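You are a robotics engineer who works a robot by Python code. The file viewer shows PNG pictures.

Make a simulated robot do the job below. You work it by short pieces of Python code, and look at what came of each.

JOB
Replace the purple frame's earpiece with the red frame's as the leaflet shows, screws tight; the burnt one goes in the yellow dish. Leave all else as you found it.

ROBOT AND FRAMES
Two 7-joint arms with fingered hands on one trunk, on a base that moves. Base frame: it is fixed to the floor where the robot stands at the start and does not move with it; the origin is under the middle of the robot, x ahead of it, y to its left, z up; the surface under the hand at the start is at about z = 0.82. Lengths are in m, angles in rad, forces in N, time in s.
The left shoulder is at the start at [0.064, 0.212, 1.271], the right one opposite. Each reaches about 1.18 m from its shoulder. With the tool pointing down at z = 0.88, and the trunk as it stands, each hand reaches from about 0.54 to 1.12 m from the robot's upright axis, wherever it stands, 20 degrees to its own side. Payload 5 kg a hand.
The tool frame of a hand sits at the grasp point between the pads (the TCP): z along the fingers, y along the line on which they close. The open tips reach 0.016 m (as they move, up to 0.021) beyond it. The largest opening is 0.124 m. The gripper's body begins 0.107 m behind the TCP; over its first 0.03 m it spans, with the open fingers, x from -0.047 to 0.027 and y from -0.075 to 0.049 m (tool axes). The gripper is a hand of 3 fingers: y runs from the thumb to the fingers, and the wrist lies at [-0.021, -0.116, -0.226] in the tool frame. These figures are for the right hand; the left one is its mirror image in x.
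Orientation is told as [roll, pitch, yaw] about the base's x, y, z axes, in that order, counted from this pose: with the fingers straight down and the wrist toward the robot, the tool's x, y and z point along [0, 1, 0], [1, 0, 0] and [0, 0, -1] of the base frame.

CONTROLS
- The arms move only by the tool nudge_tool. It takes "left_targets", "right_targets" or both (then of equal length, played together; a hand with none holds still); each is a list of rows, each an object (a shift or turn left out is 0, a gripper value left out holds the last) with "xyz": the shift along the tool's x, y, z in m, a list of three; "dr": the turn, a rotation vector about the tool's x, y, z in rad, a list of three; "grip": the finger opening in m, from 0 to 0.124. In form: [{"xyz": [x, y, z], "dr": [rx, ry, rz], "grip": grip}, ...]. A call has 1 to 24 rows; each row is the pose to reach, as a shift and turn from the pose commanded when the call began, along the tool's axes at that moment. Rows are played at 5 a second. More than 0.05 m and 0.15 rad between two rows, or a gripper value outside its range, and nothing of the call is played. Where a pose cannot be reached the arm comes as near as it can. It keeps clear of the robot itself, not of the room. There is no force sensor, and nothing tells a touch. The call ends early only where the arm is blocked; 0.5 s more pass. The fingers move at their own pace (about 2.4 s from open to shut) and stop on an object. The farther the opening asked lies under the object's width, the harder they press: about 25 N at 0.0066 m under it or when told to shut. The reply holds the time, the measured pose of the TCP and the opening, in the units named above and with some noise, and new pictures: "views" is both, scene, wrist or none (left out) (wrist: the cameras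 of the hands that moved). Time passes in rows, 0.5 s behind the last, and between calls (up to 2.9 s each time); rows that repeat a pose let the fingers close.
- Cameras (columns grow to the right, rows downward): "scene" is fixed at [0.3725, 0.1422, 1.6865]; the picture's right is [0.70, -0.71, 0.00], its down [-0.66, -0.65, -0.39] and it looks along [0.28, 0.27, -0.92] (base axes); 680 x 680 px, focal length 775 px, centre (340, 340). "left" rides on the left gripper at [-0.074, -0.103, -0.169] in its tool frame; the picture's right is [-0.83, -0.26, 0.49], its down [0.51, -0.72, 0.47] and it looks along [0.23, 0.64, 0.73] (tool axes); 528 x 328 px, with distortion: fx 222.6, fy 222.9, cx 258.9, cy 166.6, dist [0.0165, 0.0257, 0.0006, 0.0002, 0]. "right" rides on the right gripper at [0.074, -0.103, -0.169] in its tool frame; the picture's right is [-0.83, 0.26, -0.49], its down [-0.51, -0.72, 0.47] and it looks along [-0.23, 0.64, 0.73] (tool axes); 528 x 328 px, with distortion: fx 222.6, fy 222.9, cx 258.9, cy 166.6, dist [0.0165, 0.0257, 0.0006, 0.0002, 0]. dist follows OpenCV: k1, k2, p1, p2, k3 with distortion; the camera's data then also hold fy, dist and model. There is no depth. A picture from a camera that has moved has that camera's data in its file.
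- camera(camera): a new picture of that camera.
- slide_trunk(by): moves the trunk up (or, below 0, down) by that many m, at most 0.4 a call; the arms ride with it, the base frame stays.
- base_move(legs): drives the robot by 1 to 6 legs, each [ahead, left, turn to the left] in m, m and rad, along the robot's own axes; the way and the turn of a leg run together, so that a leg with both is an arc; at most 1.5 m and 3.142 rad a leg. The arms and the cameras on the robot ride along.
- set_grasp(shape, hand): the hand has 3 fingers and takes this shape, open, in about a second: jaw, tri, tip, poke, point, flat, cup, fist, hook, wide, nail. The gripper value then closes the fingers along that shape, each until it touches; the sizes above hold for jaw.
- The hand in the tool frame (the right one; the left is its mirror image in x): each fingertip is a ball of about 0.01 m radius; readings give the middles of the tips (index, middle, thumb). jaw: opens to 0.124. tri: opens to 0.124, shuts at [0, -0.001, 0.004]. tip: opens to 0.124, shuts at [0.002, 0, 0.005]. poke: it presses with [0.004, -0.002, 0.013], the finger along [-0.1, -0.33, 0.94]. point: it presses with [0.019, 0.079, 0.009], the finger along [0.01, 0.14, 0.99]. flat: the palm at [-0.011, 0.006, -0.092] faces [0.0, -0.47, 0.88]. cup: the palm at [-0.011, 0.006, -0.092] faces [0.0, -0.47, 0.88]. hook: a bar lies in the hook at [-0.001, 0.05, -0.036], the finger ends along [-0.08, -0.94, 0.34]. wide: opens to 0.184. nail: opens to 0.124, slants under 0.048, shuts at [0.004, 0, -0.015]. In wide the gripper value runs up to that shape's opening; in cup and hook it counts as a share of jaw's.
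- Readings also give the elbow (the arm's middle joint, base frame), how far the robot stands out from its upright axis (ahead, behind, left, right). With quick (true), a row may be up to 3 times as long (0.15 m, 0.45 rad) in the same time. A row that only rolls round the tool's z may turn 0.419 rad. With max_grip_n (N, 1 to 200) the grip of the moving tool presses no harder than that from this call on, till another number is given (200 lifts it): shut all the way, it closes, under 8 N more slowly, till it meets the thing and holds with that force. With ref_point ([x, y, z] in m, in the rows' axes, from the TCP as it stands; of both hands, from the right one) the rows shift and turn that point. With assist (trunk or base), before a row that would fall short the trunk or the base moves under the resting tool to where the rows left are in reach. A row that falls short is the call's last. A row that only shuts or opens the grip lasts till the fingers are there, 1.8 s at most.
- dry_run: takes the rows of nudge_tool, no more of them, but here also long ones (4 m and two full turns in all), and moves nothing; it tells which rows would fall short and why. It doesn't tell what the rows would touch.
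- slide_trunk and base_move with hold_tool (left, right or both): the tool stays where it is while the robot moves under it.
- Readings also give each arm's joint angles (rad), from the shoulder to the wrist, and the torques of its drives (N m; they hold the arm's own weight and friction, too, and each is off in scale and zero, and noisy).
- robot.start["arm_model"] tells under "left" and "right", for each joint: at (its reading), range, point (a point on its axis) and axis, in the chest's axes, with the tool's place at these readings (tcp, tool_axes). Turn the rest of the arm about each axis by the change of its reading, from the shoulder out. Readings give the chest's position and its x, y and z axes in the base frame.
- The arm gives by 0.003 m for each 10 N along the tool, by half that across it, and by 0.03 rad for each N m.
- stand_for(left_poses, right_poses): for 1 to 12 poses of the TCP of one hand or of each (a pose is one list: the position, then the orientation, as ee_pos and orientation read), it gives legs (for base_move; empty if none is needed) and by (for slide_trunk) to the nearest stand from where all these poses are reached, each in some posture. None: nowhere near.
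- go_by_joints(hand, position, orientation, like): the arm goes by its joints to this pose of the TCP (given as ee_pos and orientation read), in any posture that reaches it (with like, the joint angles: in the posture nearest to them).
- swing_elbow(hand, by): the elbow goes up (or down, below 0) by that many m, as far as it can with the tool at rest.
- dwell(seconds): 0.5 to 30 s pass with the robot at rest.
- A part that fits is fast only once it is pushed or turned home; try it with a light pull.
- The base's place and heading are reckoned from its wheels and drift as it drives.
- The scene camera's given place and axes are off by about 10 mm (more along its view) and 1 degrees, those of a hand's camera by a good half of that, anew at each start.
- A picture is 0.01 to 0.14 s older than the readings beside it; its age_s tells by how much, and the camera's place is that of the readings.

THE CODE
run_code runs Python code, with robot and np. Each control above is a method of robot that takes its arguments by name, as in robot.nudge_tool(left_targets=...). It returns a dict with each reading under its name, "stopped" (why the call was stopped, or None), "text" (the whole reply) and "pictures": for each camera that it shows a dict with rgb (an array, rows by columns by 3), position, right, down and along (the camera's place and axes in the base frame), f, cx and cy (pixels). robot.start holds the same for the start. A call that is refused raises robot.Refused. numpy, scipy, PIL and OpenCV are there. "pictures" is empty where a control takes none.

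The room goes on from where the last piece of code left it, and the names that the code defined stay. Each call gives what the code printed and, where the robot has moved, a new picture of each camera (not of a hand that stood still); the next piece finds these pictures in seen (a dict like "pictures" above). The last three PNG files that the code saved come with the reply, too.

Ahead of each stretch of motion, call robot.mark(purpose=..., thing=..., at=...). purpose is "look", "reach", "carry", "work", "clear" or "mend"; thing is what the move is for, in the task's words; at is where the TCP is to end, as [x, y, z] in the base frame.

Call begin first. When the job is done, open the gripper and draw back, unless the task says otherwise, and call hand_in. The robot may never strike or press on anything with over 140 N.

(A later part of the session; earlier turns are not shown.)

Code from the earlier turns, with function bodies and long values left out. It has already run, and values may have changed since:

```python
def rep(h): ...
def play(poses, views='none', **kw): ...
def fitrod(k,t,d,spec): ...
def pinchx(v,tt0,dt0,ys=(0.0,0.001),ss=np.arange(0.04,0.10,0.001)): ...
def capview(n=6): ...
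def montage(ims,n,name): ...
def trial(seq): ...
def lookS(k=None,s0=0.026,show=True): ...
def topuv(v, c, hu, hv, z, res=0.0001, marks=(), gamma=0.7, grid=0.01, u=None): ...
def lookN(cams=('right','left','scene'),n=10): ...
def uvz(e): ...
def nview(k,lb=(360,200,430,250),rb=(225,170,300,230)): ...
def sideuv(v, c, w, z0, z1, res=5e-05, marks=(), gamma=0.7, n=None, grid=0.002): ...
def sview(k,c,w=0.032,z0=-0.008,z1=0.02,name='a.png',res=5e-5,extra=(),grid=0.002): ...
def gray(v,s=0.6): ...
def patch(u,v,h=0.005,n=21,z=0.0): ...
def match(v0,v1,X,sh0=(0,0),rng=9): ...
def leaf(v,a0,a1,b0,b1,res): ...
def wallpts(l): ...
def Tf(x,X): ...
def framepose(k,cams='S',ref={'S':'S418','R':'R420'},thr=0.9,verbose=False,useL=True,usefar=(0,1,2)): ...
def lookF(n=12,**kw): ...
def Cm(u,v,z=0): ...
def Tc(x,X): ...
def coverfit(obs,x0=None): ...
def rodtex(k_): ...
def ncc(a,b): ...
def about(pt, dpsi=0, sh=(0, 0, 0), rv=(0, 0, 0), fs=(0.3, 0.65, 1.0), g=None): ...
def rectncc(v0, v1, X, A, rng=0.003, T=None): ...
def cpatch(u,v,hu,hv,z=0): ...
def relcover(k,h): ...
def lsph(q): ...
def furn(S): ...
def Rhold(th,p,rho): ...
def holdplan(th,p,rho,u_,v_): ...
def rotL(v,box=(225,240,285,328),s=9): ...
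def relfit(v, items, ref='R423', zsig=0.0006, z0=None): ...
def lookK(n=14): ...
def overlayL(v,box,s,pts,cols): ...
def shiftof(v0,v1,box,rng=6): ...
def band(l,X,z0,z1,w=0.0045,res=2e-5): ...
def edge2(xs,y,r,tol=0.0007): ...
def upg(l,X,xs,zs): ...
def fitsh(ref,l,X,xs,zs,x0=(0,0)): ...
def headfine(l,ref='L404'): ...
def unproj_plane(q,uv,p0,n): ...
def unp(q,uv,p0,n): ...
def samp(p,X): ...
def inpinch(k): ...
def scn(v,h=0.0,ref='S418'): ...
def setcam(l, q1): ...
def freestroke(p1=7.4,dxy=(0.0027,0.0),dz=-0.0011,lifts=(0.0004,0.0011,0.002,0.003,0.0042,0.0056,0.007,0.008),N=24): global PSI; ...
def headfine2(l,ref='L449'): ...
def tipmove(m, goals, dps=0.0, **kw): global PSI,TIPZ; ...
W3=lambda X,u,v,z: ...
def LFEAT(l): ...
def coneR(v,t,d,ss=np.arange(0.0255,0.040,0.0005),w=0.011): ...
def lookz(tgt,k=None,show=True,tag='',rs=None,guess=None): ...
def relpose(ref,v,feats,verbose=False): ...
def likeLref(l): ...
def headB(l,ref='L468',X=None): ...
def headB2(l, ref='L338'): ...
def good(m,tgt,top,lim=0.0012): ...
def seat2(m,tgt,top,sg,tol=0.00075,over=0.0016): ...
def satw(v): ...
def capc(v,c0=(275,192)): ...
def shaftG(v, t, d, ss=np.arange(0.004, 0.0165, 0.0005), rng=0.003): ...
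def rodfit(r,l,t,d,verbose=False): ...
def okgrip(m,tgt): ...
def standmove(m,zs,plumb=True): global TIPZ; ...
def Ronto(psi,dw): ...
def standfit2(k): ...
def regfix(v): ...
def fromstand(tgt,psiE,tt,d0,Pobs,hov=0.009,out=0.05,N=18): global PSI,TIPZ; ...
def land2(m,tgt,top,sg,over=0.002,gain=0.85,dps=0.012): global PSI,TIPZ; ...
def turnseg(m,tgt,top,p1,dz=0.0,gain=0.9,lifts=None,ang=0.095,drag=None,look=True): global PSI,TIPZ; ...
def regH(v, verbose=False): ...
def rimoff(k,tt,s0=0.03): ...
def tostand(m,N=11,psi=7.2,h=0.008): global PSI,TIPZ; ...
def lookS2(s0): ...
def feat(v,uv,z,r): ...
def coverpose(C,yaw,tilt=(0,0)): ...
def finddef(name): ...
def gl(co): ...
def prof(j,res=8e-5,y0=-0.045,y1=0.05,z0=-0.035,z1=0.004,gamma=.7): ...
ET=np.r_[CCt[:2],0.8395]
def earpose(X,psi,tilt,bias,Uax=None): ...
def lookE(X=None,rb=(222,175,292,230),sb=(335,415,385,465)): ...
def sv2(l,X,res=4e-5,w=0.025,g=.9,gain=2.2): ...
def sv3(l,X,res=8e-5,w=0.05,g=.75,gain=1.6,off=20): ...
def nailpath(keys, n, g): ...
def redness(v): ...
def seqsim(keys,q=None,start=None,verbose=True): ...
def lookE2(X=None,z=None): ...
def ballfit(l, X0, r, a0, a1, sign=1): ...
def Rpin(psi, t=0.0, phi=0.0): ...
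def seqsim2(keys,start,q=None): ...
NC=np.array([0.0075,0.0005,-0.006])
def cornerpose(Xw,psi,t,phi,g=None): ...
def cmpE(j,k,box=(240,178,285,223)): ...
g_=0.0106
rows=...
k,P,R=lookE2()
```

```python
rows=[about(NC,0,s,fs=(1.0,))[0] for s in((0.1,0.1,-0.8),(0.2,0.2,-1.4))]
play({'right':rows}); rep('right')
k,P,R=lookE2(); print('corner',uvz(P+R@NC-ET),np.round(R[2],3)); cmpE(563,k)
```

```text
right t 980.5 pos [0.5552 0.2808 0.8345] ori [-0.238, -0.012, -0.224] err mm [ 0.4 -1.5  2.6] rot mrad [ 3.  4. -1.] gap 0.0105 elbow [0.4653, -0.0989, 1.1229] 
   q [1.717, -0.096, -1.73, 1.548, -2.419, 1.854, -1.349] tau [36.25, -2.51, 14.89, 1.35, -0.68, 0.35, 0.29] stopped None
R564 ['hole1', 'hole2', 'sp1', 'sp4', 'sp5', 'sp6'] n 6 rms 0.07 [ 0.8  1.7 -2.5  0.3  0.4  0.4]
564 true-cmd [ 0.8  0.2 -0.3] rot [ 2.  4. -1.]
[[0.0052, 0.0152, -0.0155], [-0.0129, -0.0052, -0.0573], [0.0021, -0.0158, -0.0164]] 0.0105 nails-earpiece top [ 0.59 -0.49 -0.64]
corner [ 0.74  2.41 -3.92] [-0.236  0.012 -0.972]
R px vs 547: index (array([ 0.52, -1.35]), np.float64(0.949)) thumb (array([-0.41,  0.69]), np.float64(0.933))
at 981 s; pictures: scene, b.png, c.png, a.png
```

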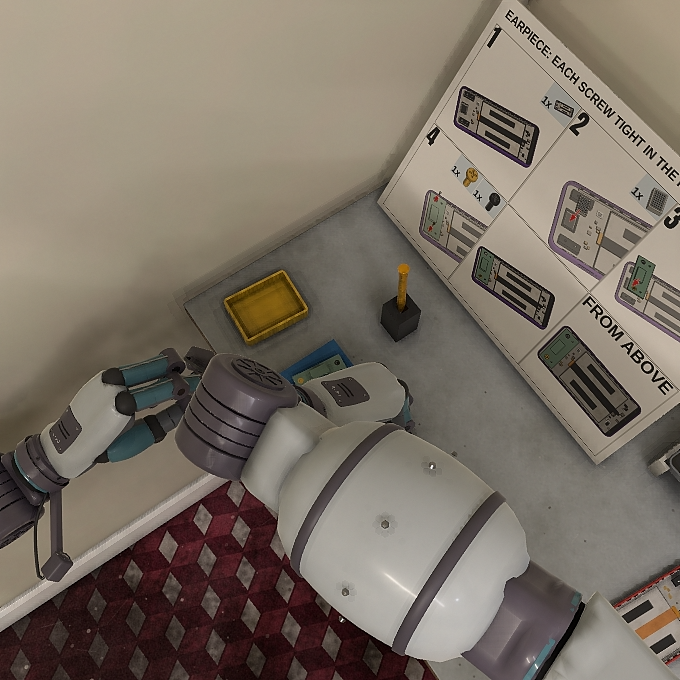

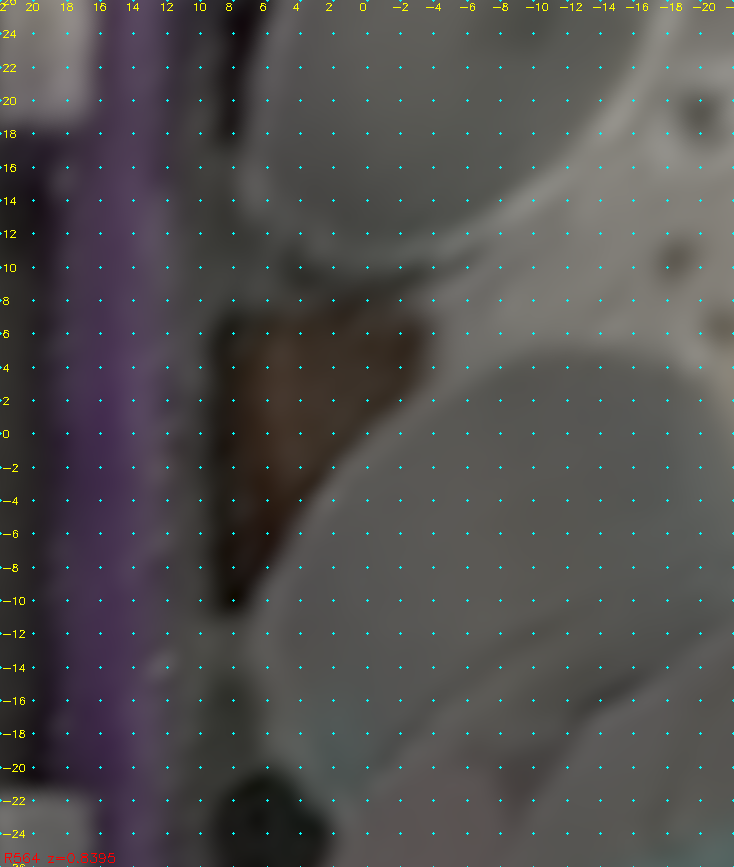

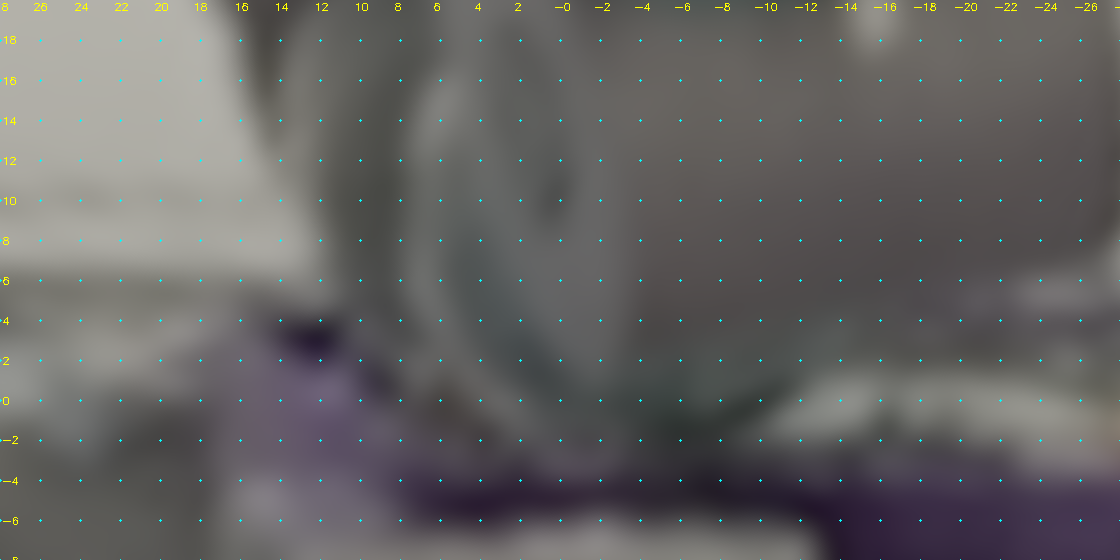

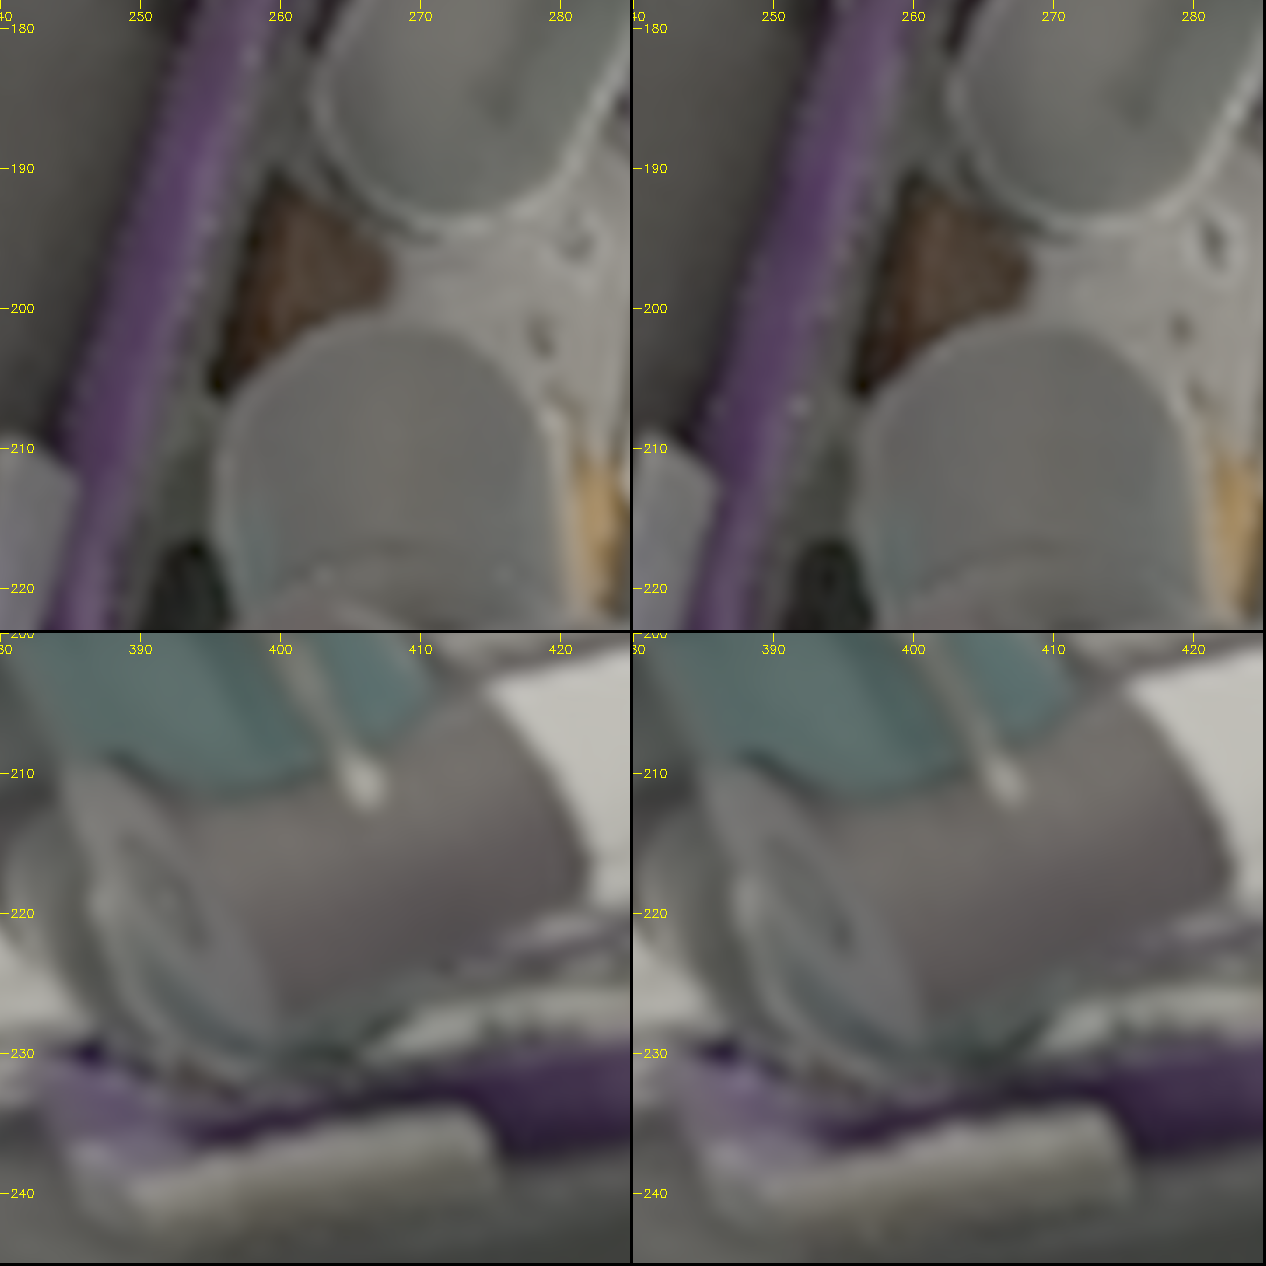

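```python
r0=about(NC,0,(0.5,0,0),fs=(1.0,),g=0.0)
play({'right':r0*6},max_grip_n=2.5); rep('right')
k,P,R=lookE2(); print('corner',uvz(P+R@NC-ET),np.round(R[2],3)); cmpE(564,k)
```

```text
right t 981.9 pos [0.5562 0.2806 0.8345] ori [-0.238, -0.014, -0.225] err mm [ 0.9 -1.6  2.6] rot mrad [ 2.  2. -2.] gap 0.0094 elbow [0.4634, -0.0994, 1.1275] 
   q [1.717, -0.094, -1.731, 1.546, -2.421, 1.852, -1.349] tau [36.36, -3.75, 15.64, 1.32, -0.41, 0.38, 0.34] stopped None
R565 ['hole1', 'hole2', 'sp4', 'sp5', 'sp6'] n 5 rms 0.08 [ 1.   1.8 -2.6 -0.1  0.2  2. ]
565 true-cmd [ 1.5 -0.3 -0.6] rot [ 1.  2. -1.]
[[0.0066, 0.0141, -0.0154], [-0.0117, -0.0053, -0.0631], [0.0036, -0.0142, -0.0154]] 0.0094 nails-earpiece top [ 1.91 -0.8  -0.94]
corner [ 2.06  2.1  -4.22] [-0.236  0.014 -0.972]
R px vs 547: index (array([ 0.27, -0.36]), np.float64(0.963)) thumb (array([-0.2 , -0.02]), np.float64(0.932))
at 982 s; pictures: scene, b.png, c.png, a.png
```

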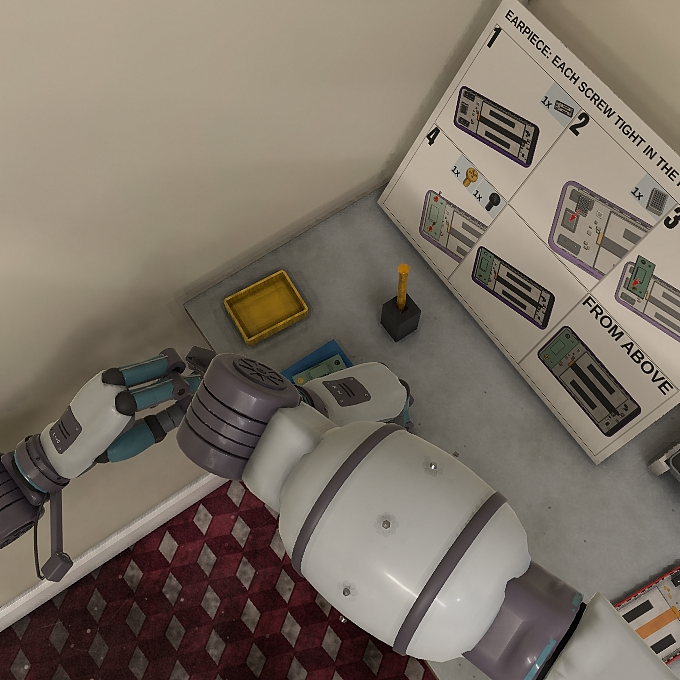

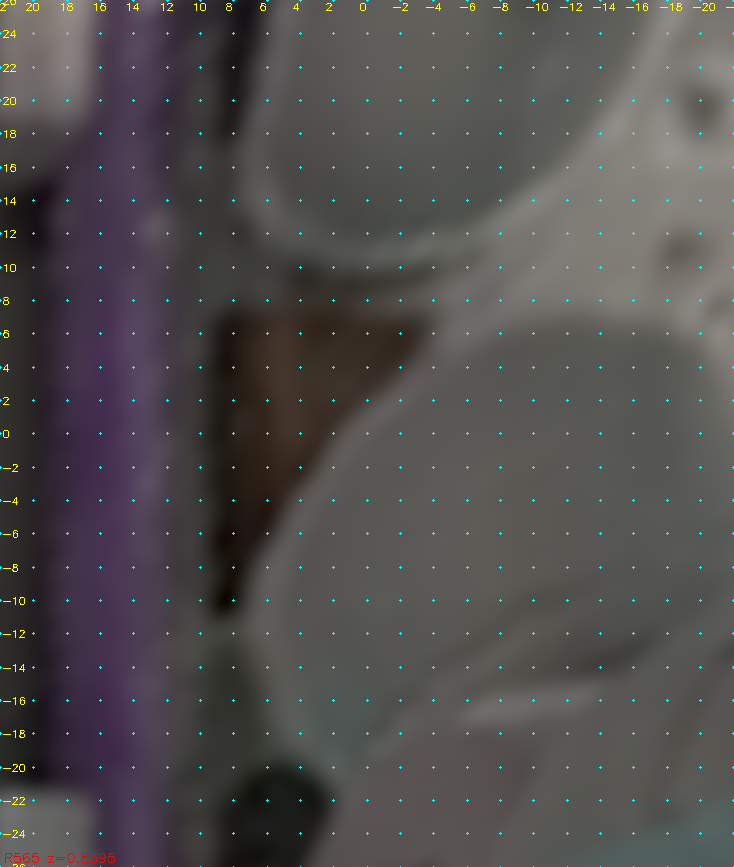

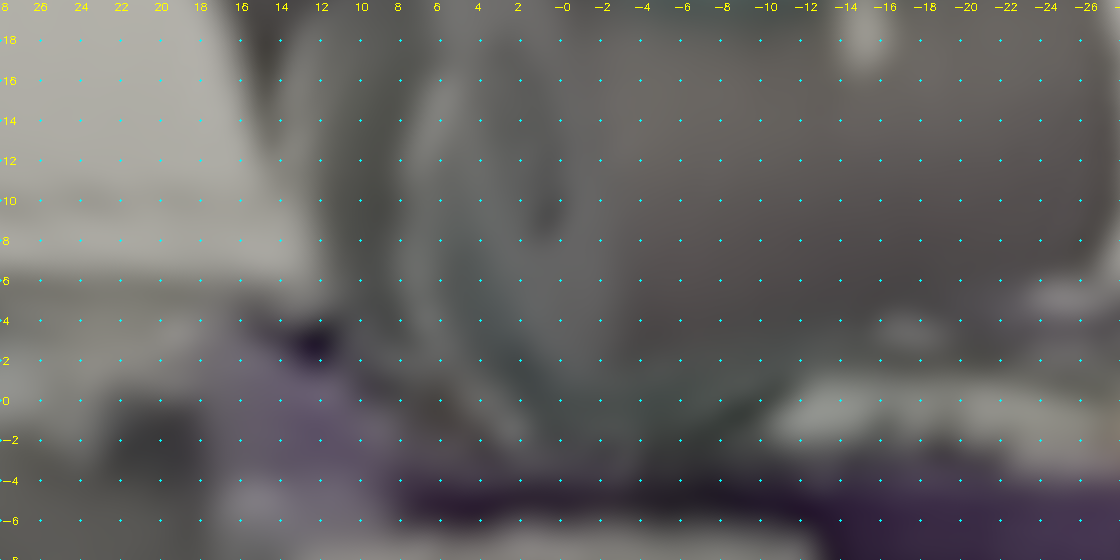

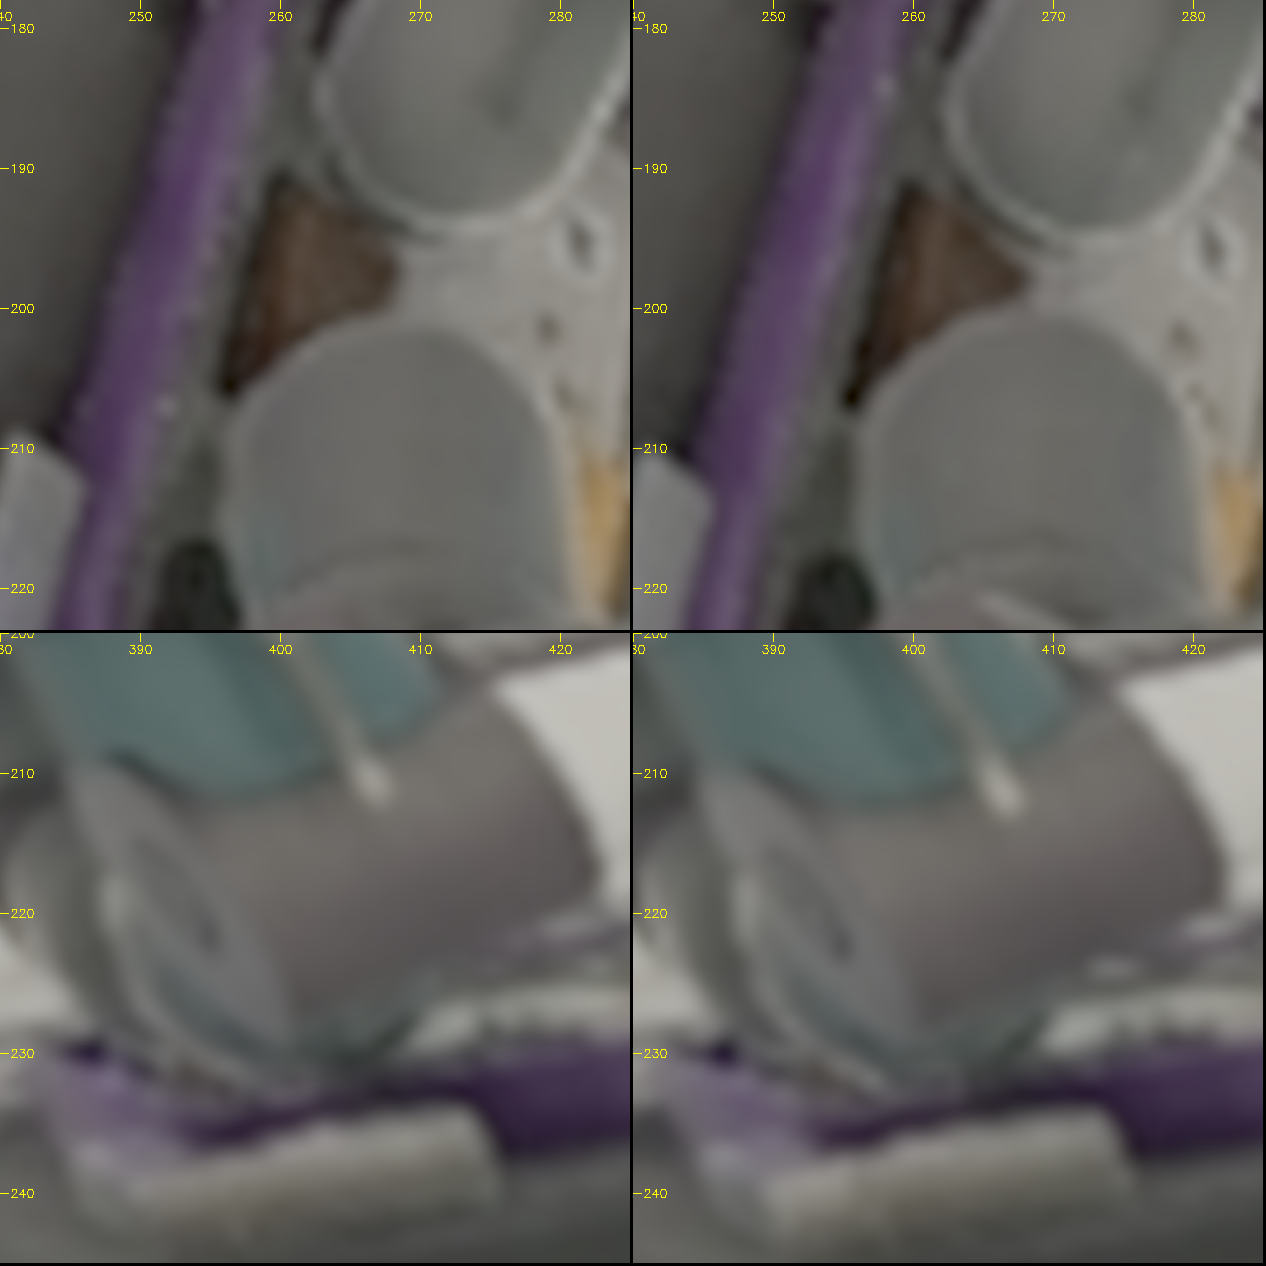

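```python
rows=[about(NC,0,s,fs=(1.0,))[0] for s in((-0.3,0,0.5),(-0.6,0,1.0),(-0.7,0,1.3),(-0.7,0,1.4),(-0.7,0,1.4),(-0.7,0,1.4))]
play({'right':rows}); rep('right')
k,P,R=lookE2(); print('corner',uvz(P+R@NC-ET),np.round(R[2],3)); cmpE(565,k)
```

```text
right t 983.2 pos [0.5557 0.2811 0.835 ] ori [-0.24, -0.012, -0.226] err mm [ 1.1 -1.2  1.7] rot mrad [ 1.  4. -3.] gap 0.0085 elbow [0.4662, -0.0972, 1.125] 
   q [1.719, -0.096, -1.73, 1.546, -2.417, 1.854, -1.351] tau [39.05, -4.56, 17.51, 2.98, -0.55, 0.47, 0.17] stopped None
R566 ['hole1', 'hole2', 'sp1', 'sp4', 'sp5', 'sp6'] n 6 rms 0.14 [ 0.6  2.2 -3.4  0.3  0.2  1.5]
566 true-cmd [ 1.9 -0.  -1.8] rot [ 1.  5. -1.]
[[0.0066, 0.0141, -0.0154], [-0.0117, -0.0053, -0.0631], [0.0036, -0.0142, -0.0154]] 0.0085 nails-earpiece top [ 1.57 -0.46 -0.72]
corner [ 1.71  2.44 -4.  ] [-0.238  0.012 -0.971]
R px vs 547: index (array([ 0.19, -0.37]), np.float64(0.962)) thumb (array([-0.01, -0.35]), np.float64(0.932))
at 990 s; pictures: scene, b.png, c.png, a.png
```

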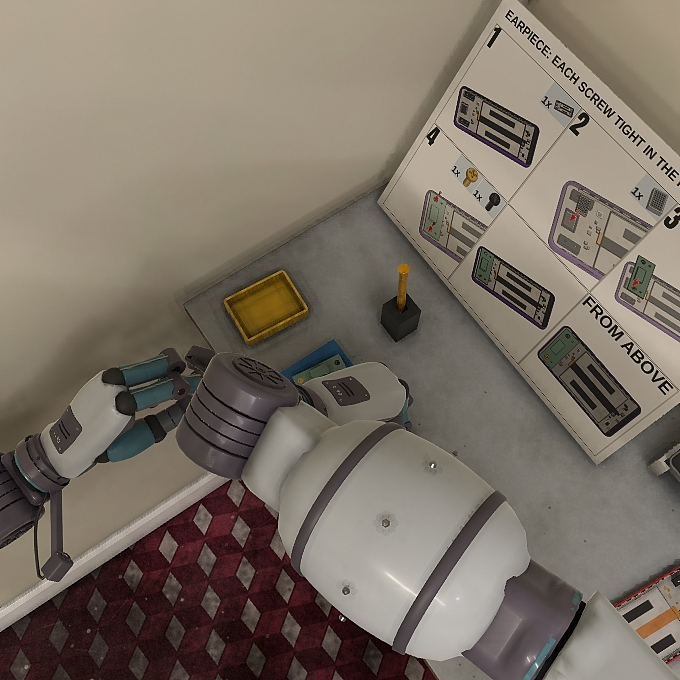

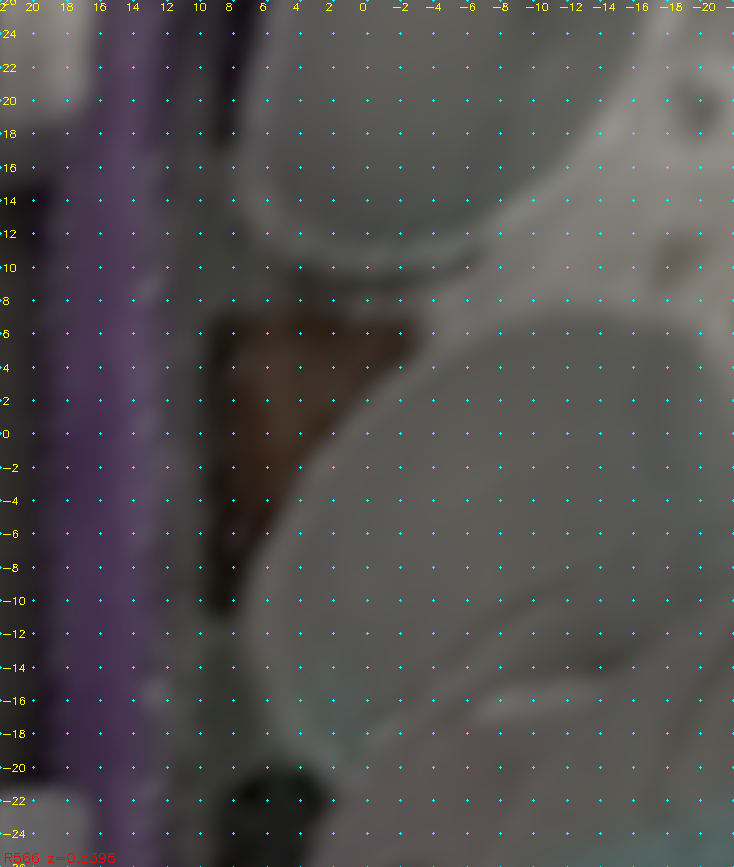

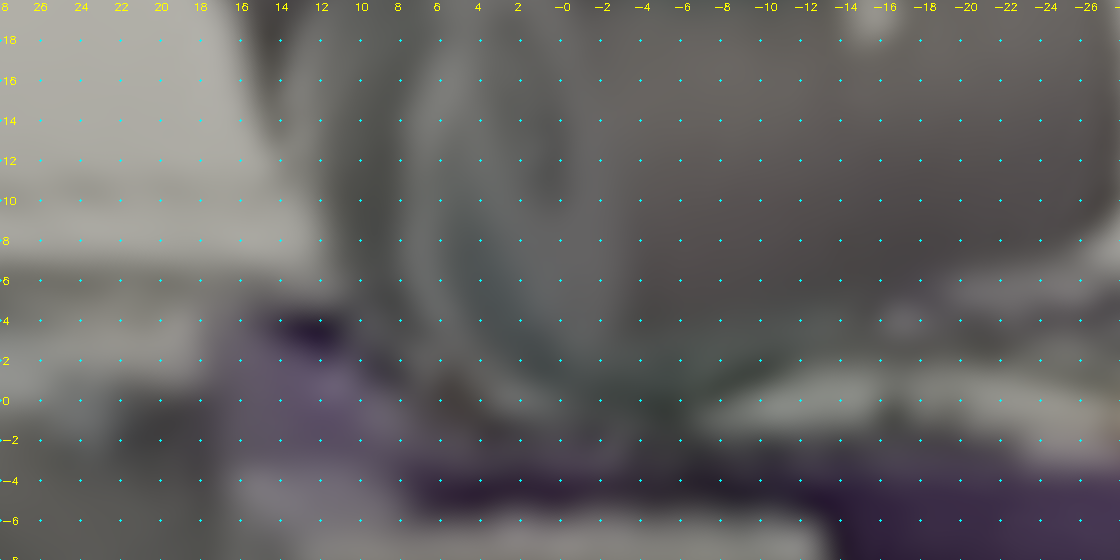

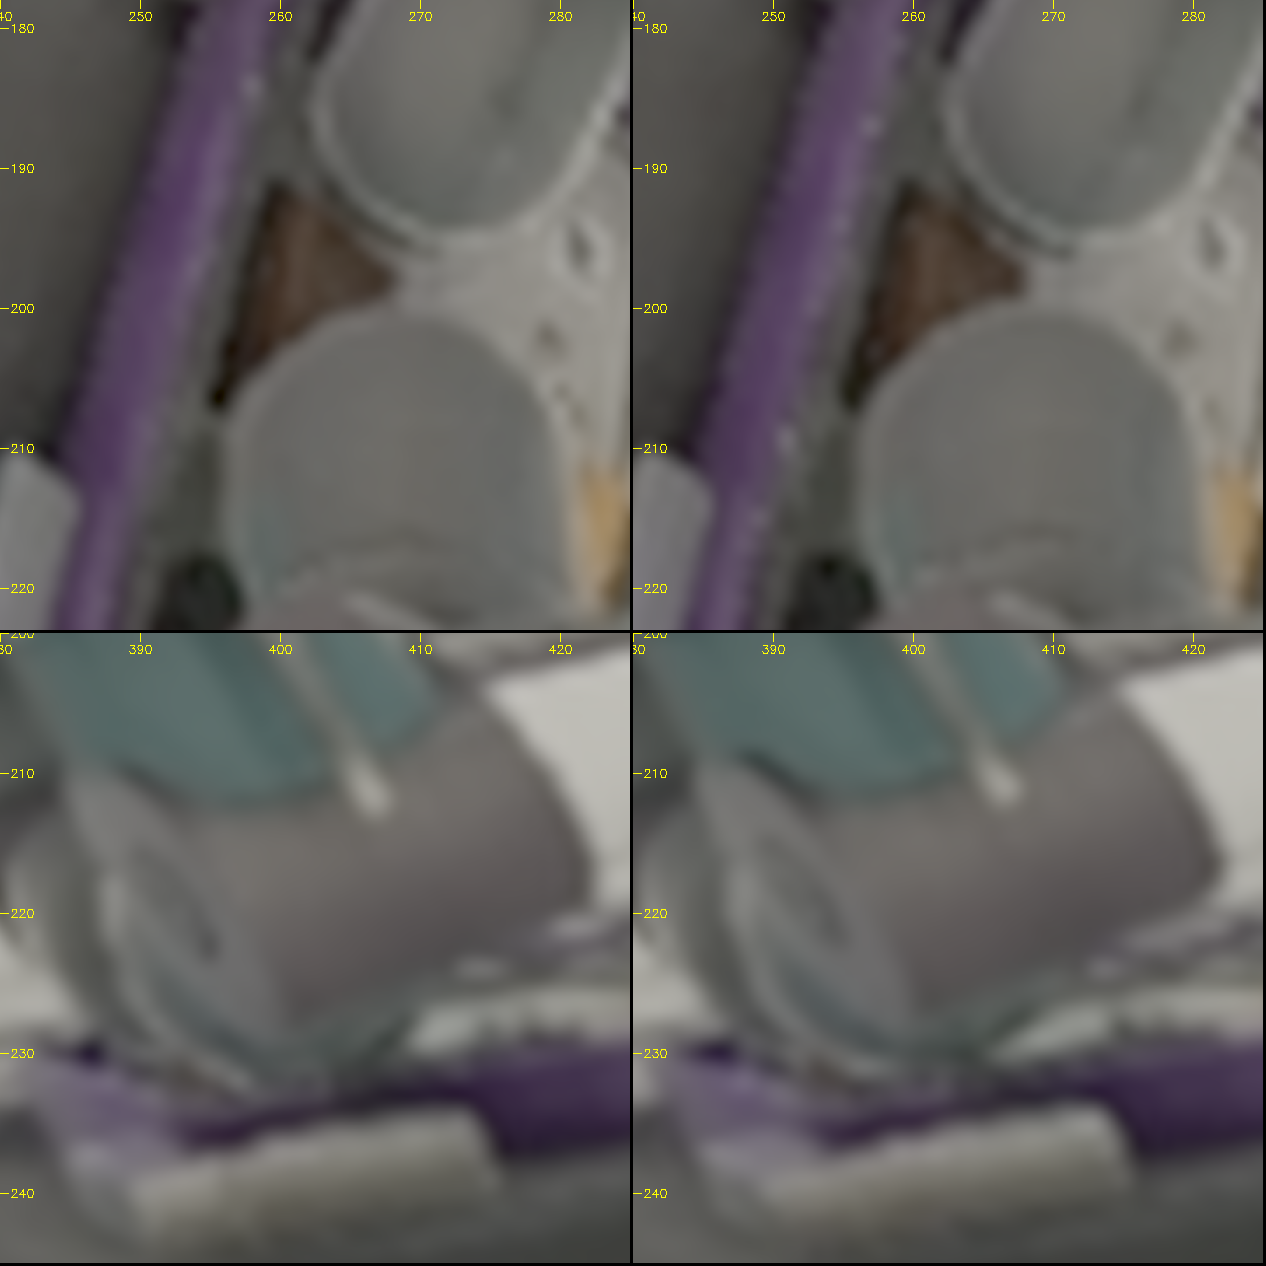

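```python
rows=[about(NC,0,s,fs=(1.0,))[0] for s in((0,0,0.25),(0,0,0.5),(0,0,0.7),(0,0,0.7))]
play({'right':rows}); rep('right')
k,P,R=lookE2(); print('corner',uvz(P+R@NC-ET),np.round(R[2],3)); cmpE(566,k)
def frameL(k,j=565):
    l='L%d'%k; r_='L%d'%j; ref=shiftof(r_,l,(386,236,416,244))[0]; print('L: bracket',ref,'near wall',shiftof(r_,l,(404,231,425,237))[0],'far corner',shiftof(r_,l,(380,227,388,233))[0],'far wall',shiftof(r_,l,(426,219,446,226))[0])
frameL(566); frameL(k)
```

```text
right t 992.6 pos [0.5557 0.2811 0.835 ] ori [-0.24, -0.012, -0.226] err mm [ 1.1 -1.2  1. ] rot mrad [ 1.  4. -3.] gap 0.0085 elbow [0.4662, -0.0972, 1.125] 
   q [1.719, -0.096, -1.73, 1.546, -2.417, 1.854, -1.351] tau [37.48, -4.95, 16.82, 1.82, -0.57, 0.54, 0.27] stopped None
R567 ['hole1', 'hole2', 'sp4', 'sp5', 'sp6'] n 5 rms 0.06 [ 0.4  2.2 -3.3 -0.   0.2  0.5]
567 true-cmd [ 1.7  0.  -2.3] rot [ 0.  5. -2.]
[[0.0066, 0.0141, -0.0154], [-0.0117, -0.0053, -0.0631], [0.0025, -0.0147, -0.017]] 0.0085 nails-earpiece top [ 1.36 -0.46 -0.55]
corner [ 1.51  2.44 -3.83] [-0.238  0.012 -0.971]
R px vs 547: index (array([ 0.18, -0.35]), np.float64(0.962)) thumb (array([ 0.1 , -0.28]), np.float64(0.932))
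L: bracket [ 0.2  -0.18] near wall [ 0.18 -0.22] far corner [-0.11 -0.01] far wall [-0.63 -0.08]
L: bracket [ 0.2  -0.18] near wall [ 0.18 -0.21] far corner [-0.1  -0.02] far wall [-0.64 -0.09]
at 1000 s; pictures: scene, b.png, c.png, a.png
```

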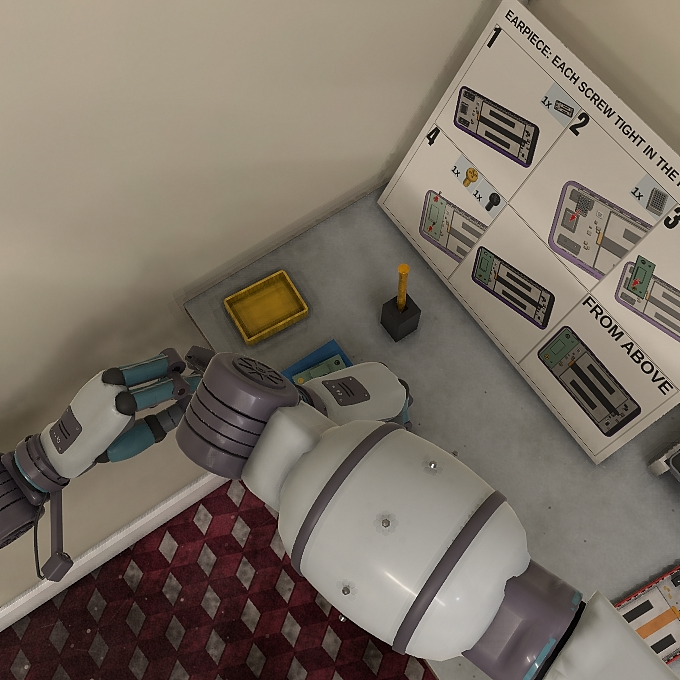

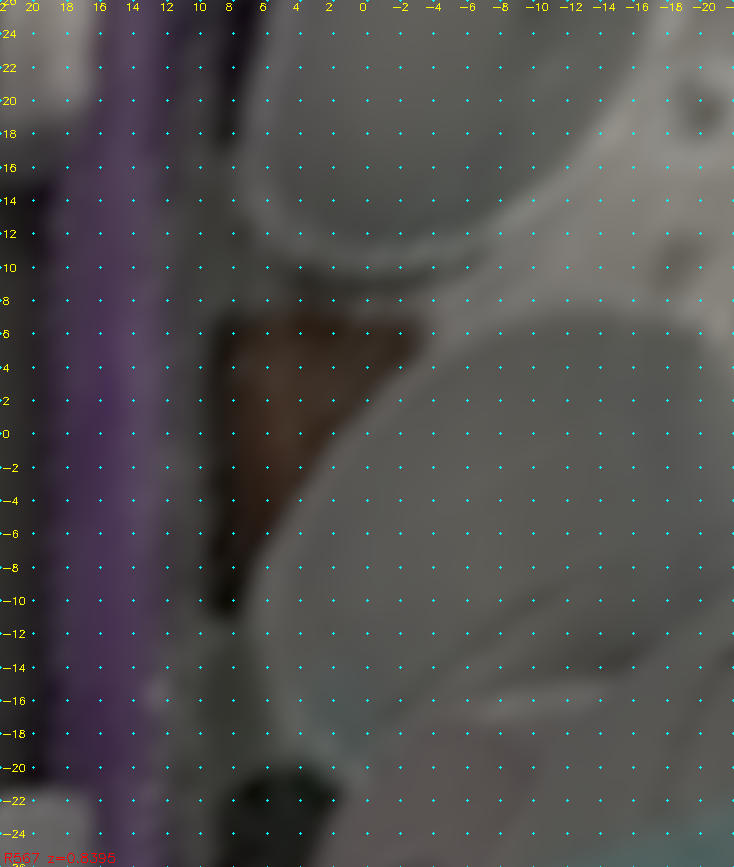

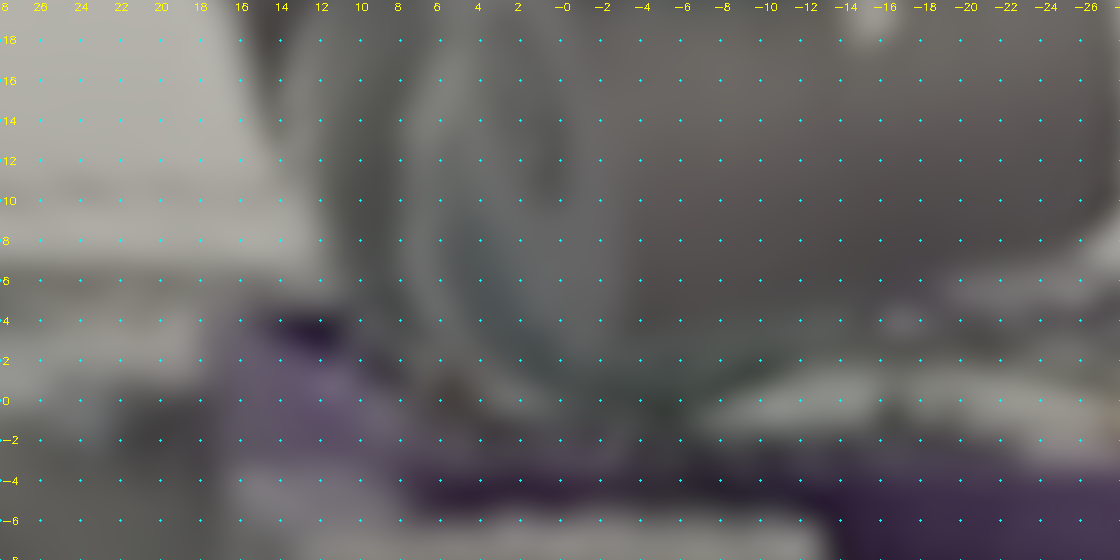

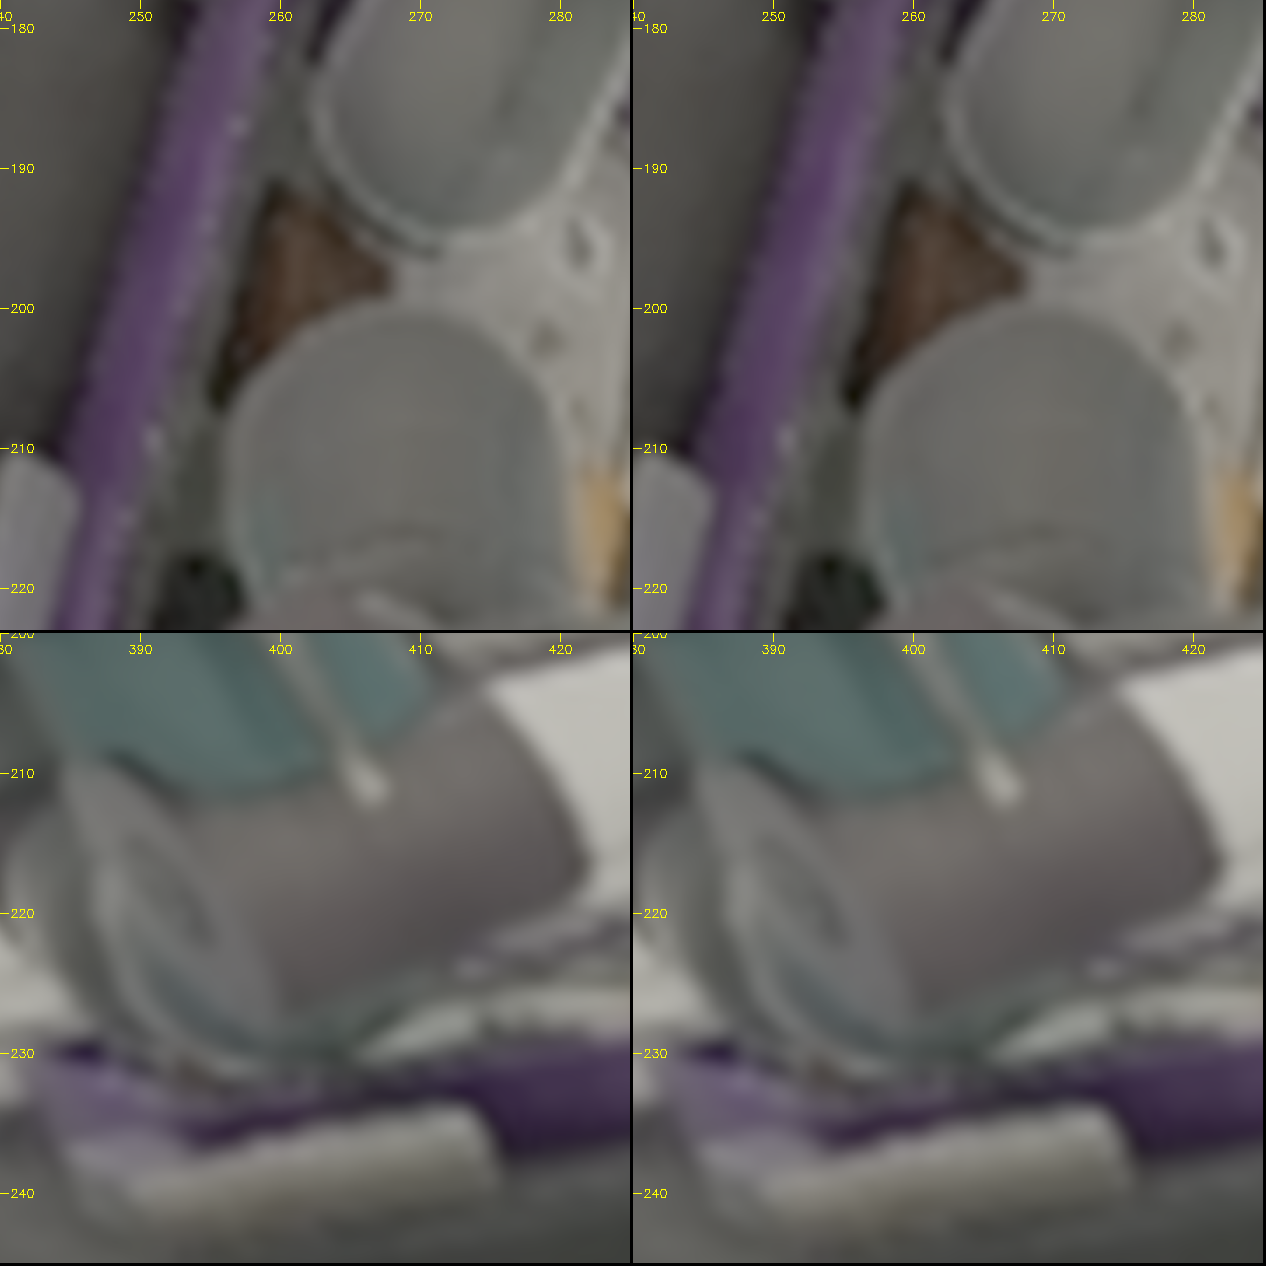

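```python
rows=[about(NC,0,s,fs=(1.0,))[0] for s in((0,0,0.4),(0,0,0.8),(0,0,1.1),(0,0,1.1))]
play({'right':rows}); rep('right')
k,P,R=lookE2(); print('corner',uvz(P+R@NC-ET),np.round(R[2],3)); cmpE(567,k); frameL(k)
```

```text
right t 1002.4 pos [0.5559 0.2805 0.8345] ori [-0.24, -0.011, -0.226] err mm [ 1.3 -1.8 -0.6] rot mrad [ 1.  5. -3.] gap 0.0085 elbow [0.4645, -0.0968, 1.1278] 
   q [1.719, -0.096, -1.73, 1.546, -2.416, 1.854, -1.351] tau [39.5, -5.61, 17.81, 2.5, -0.88, 0.72, 0.23] stopped None
R568 ['hole1', 'hole2', 'sp4', 'sp5', 'sp6'] n 5 rms 0.05 [ 0.2  2.4 -2.8 -0.1  0.2  0.7]
568 true-cmd [ 1.5  0.1 -3. ] rot [ 0.  6. -1.]
[[0.0066, 0.0141, -0.0154], [-0.0117, -0.0053, -0.0631], [0.0033, -0.0141, -0.0166]] 0.0085 nails-earpiece top [ 1.15 -0.46 -0.13]
corner [ 1.29  2.43 -3.42] [-0.239  0.011 -0.971]
R px vs 547: index (array([ 0.15, -0.32]), np.float64(0.959)) thumb (array([ 0.34, -0.65]), np.float64(0.925))
L: bracket [ 0.2  -0.18] near wall [ 0.35 -0.27] far corner [ 0.14 -0.11] far wall [-0.15 -0.18]
at 1002 s; pictures: scene, b.png, c.png, a.png
```

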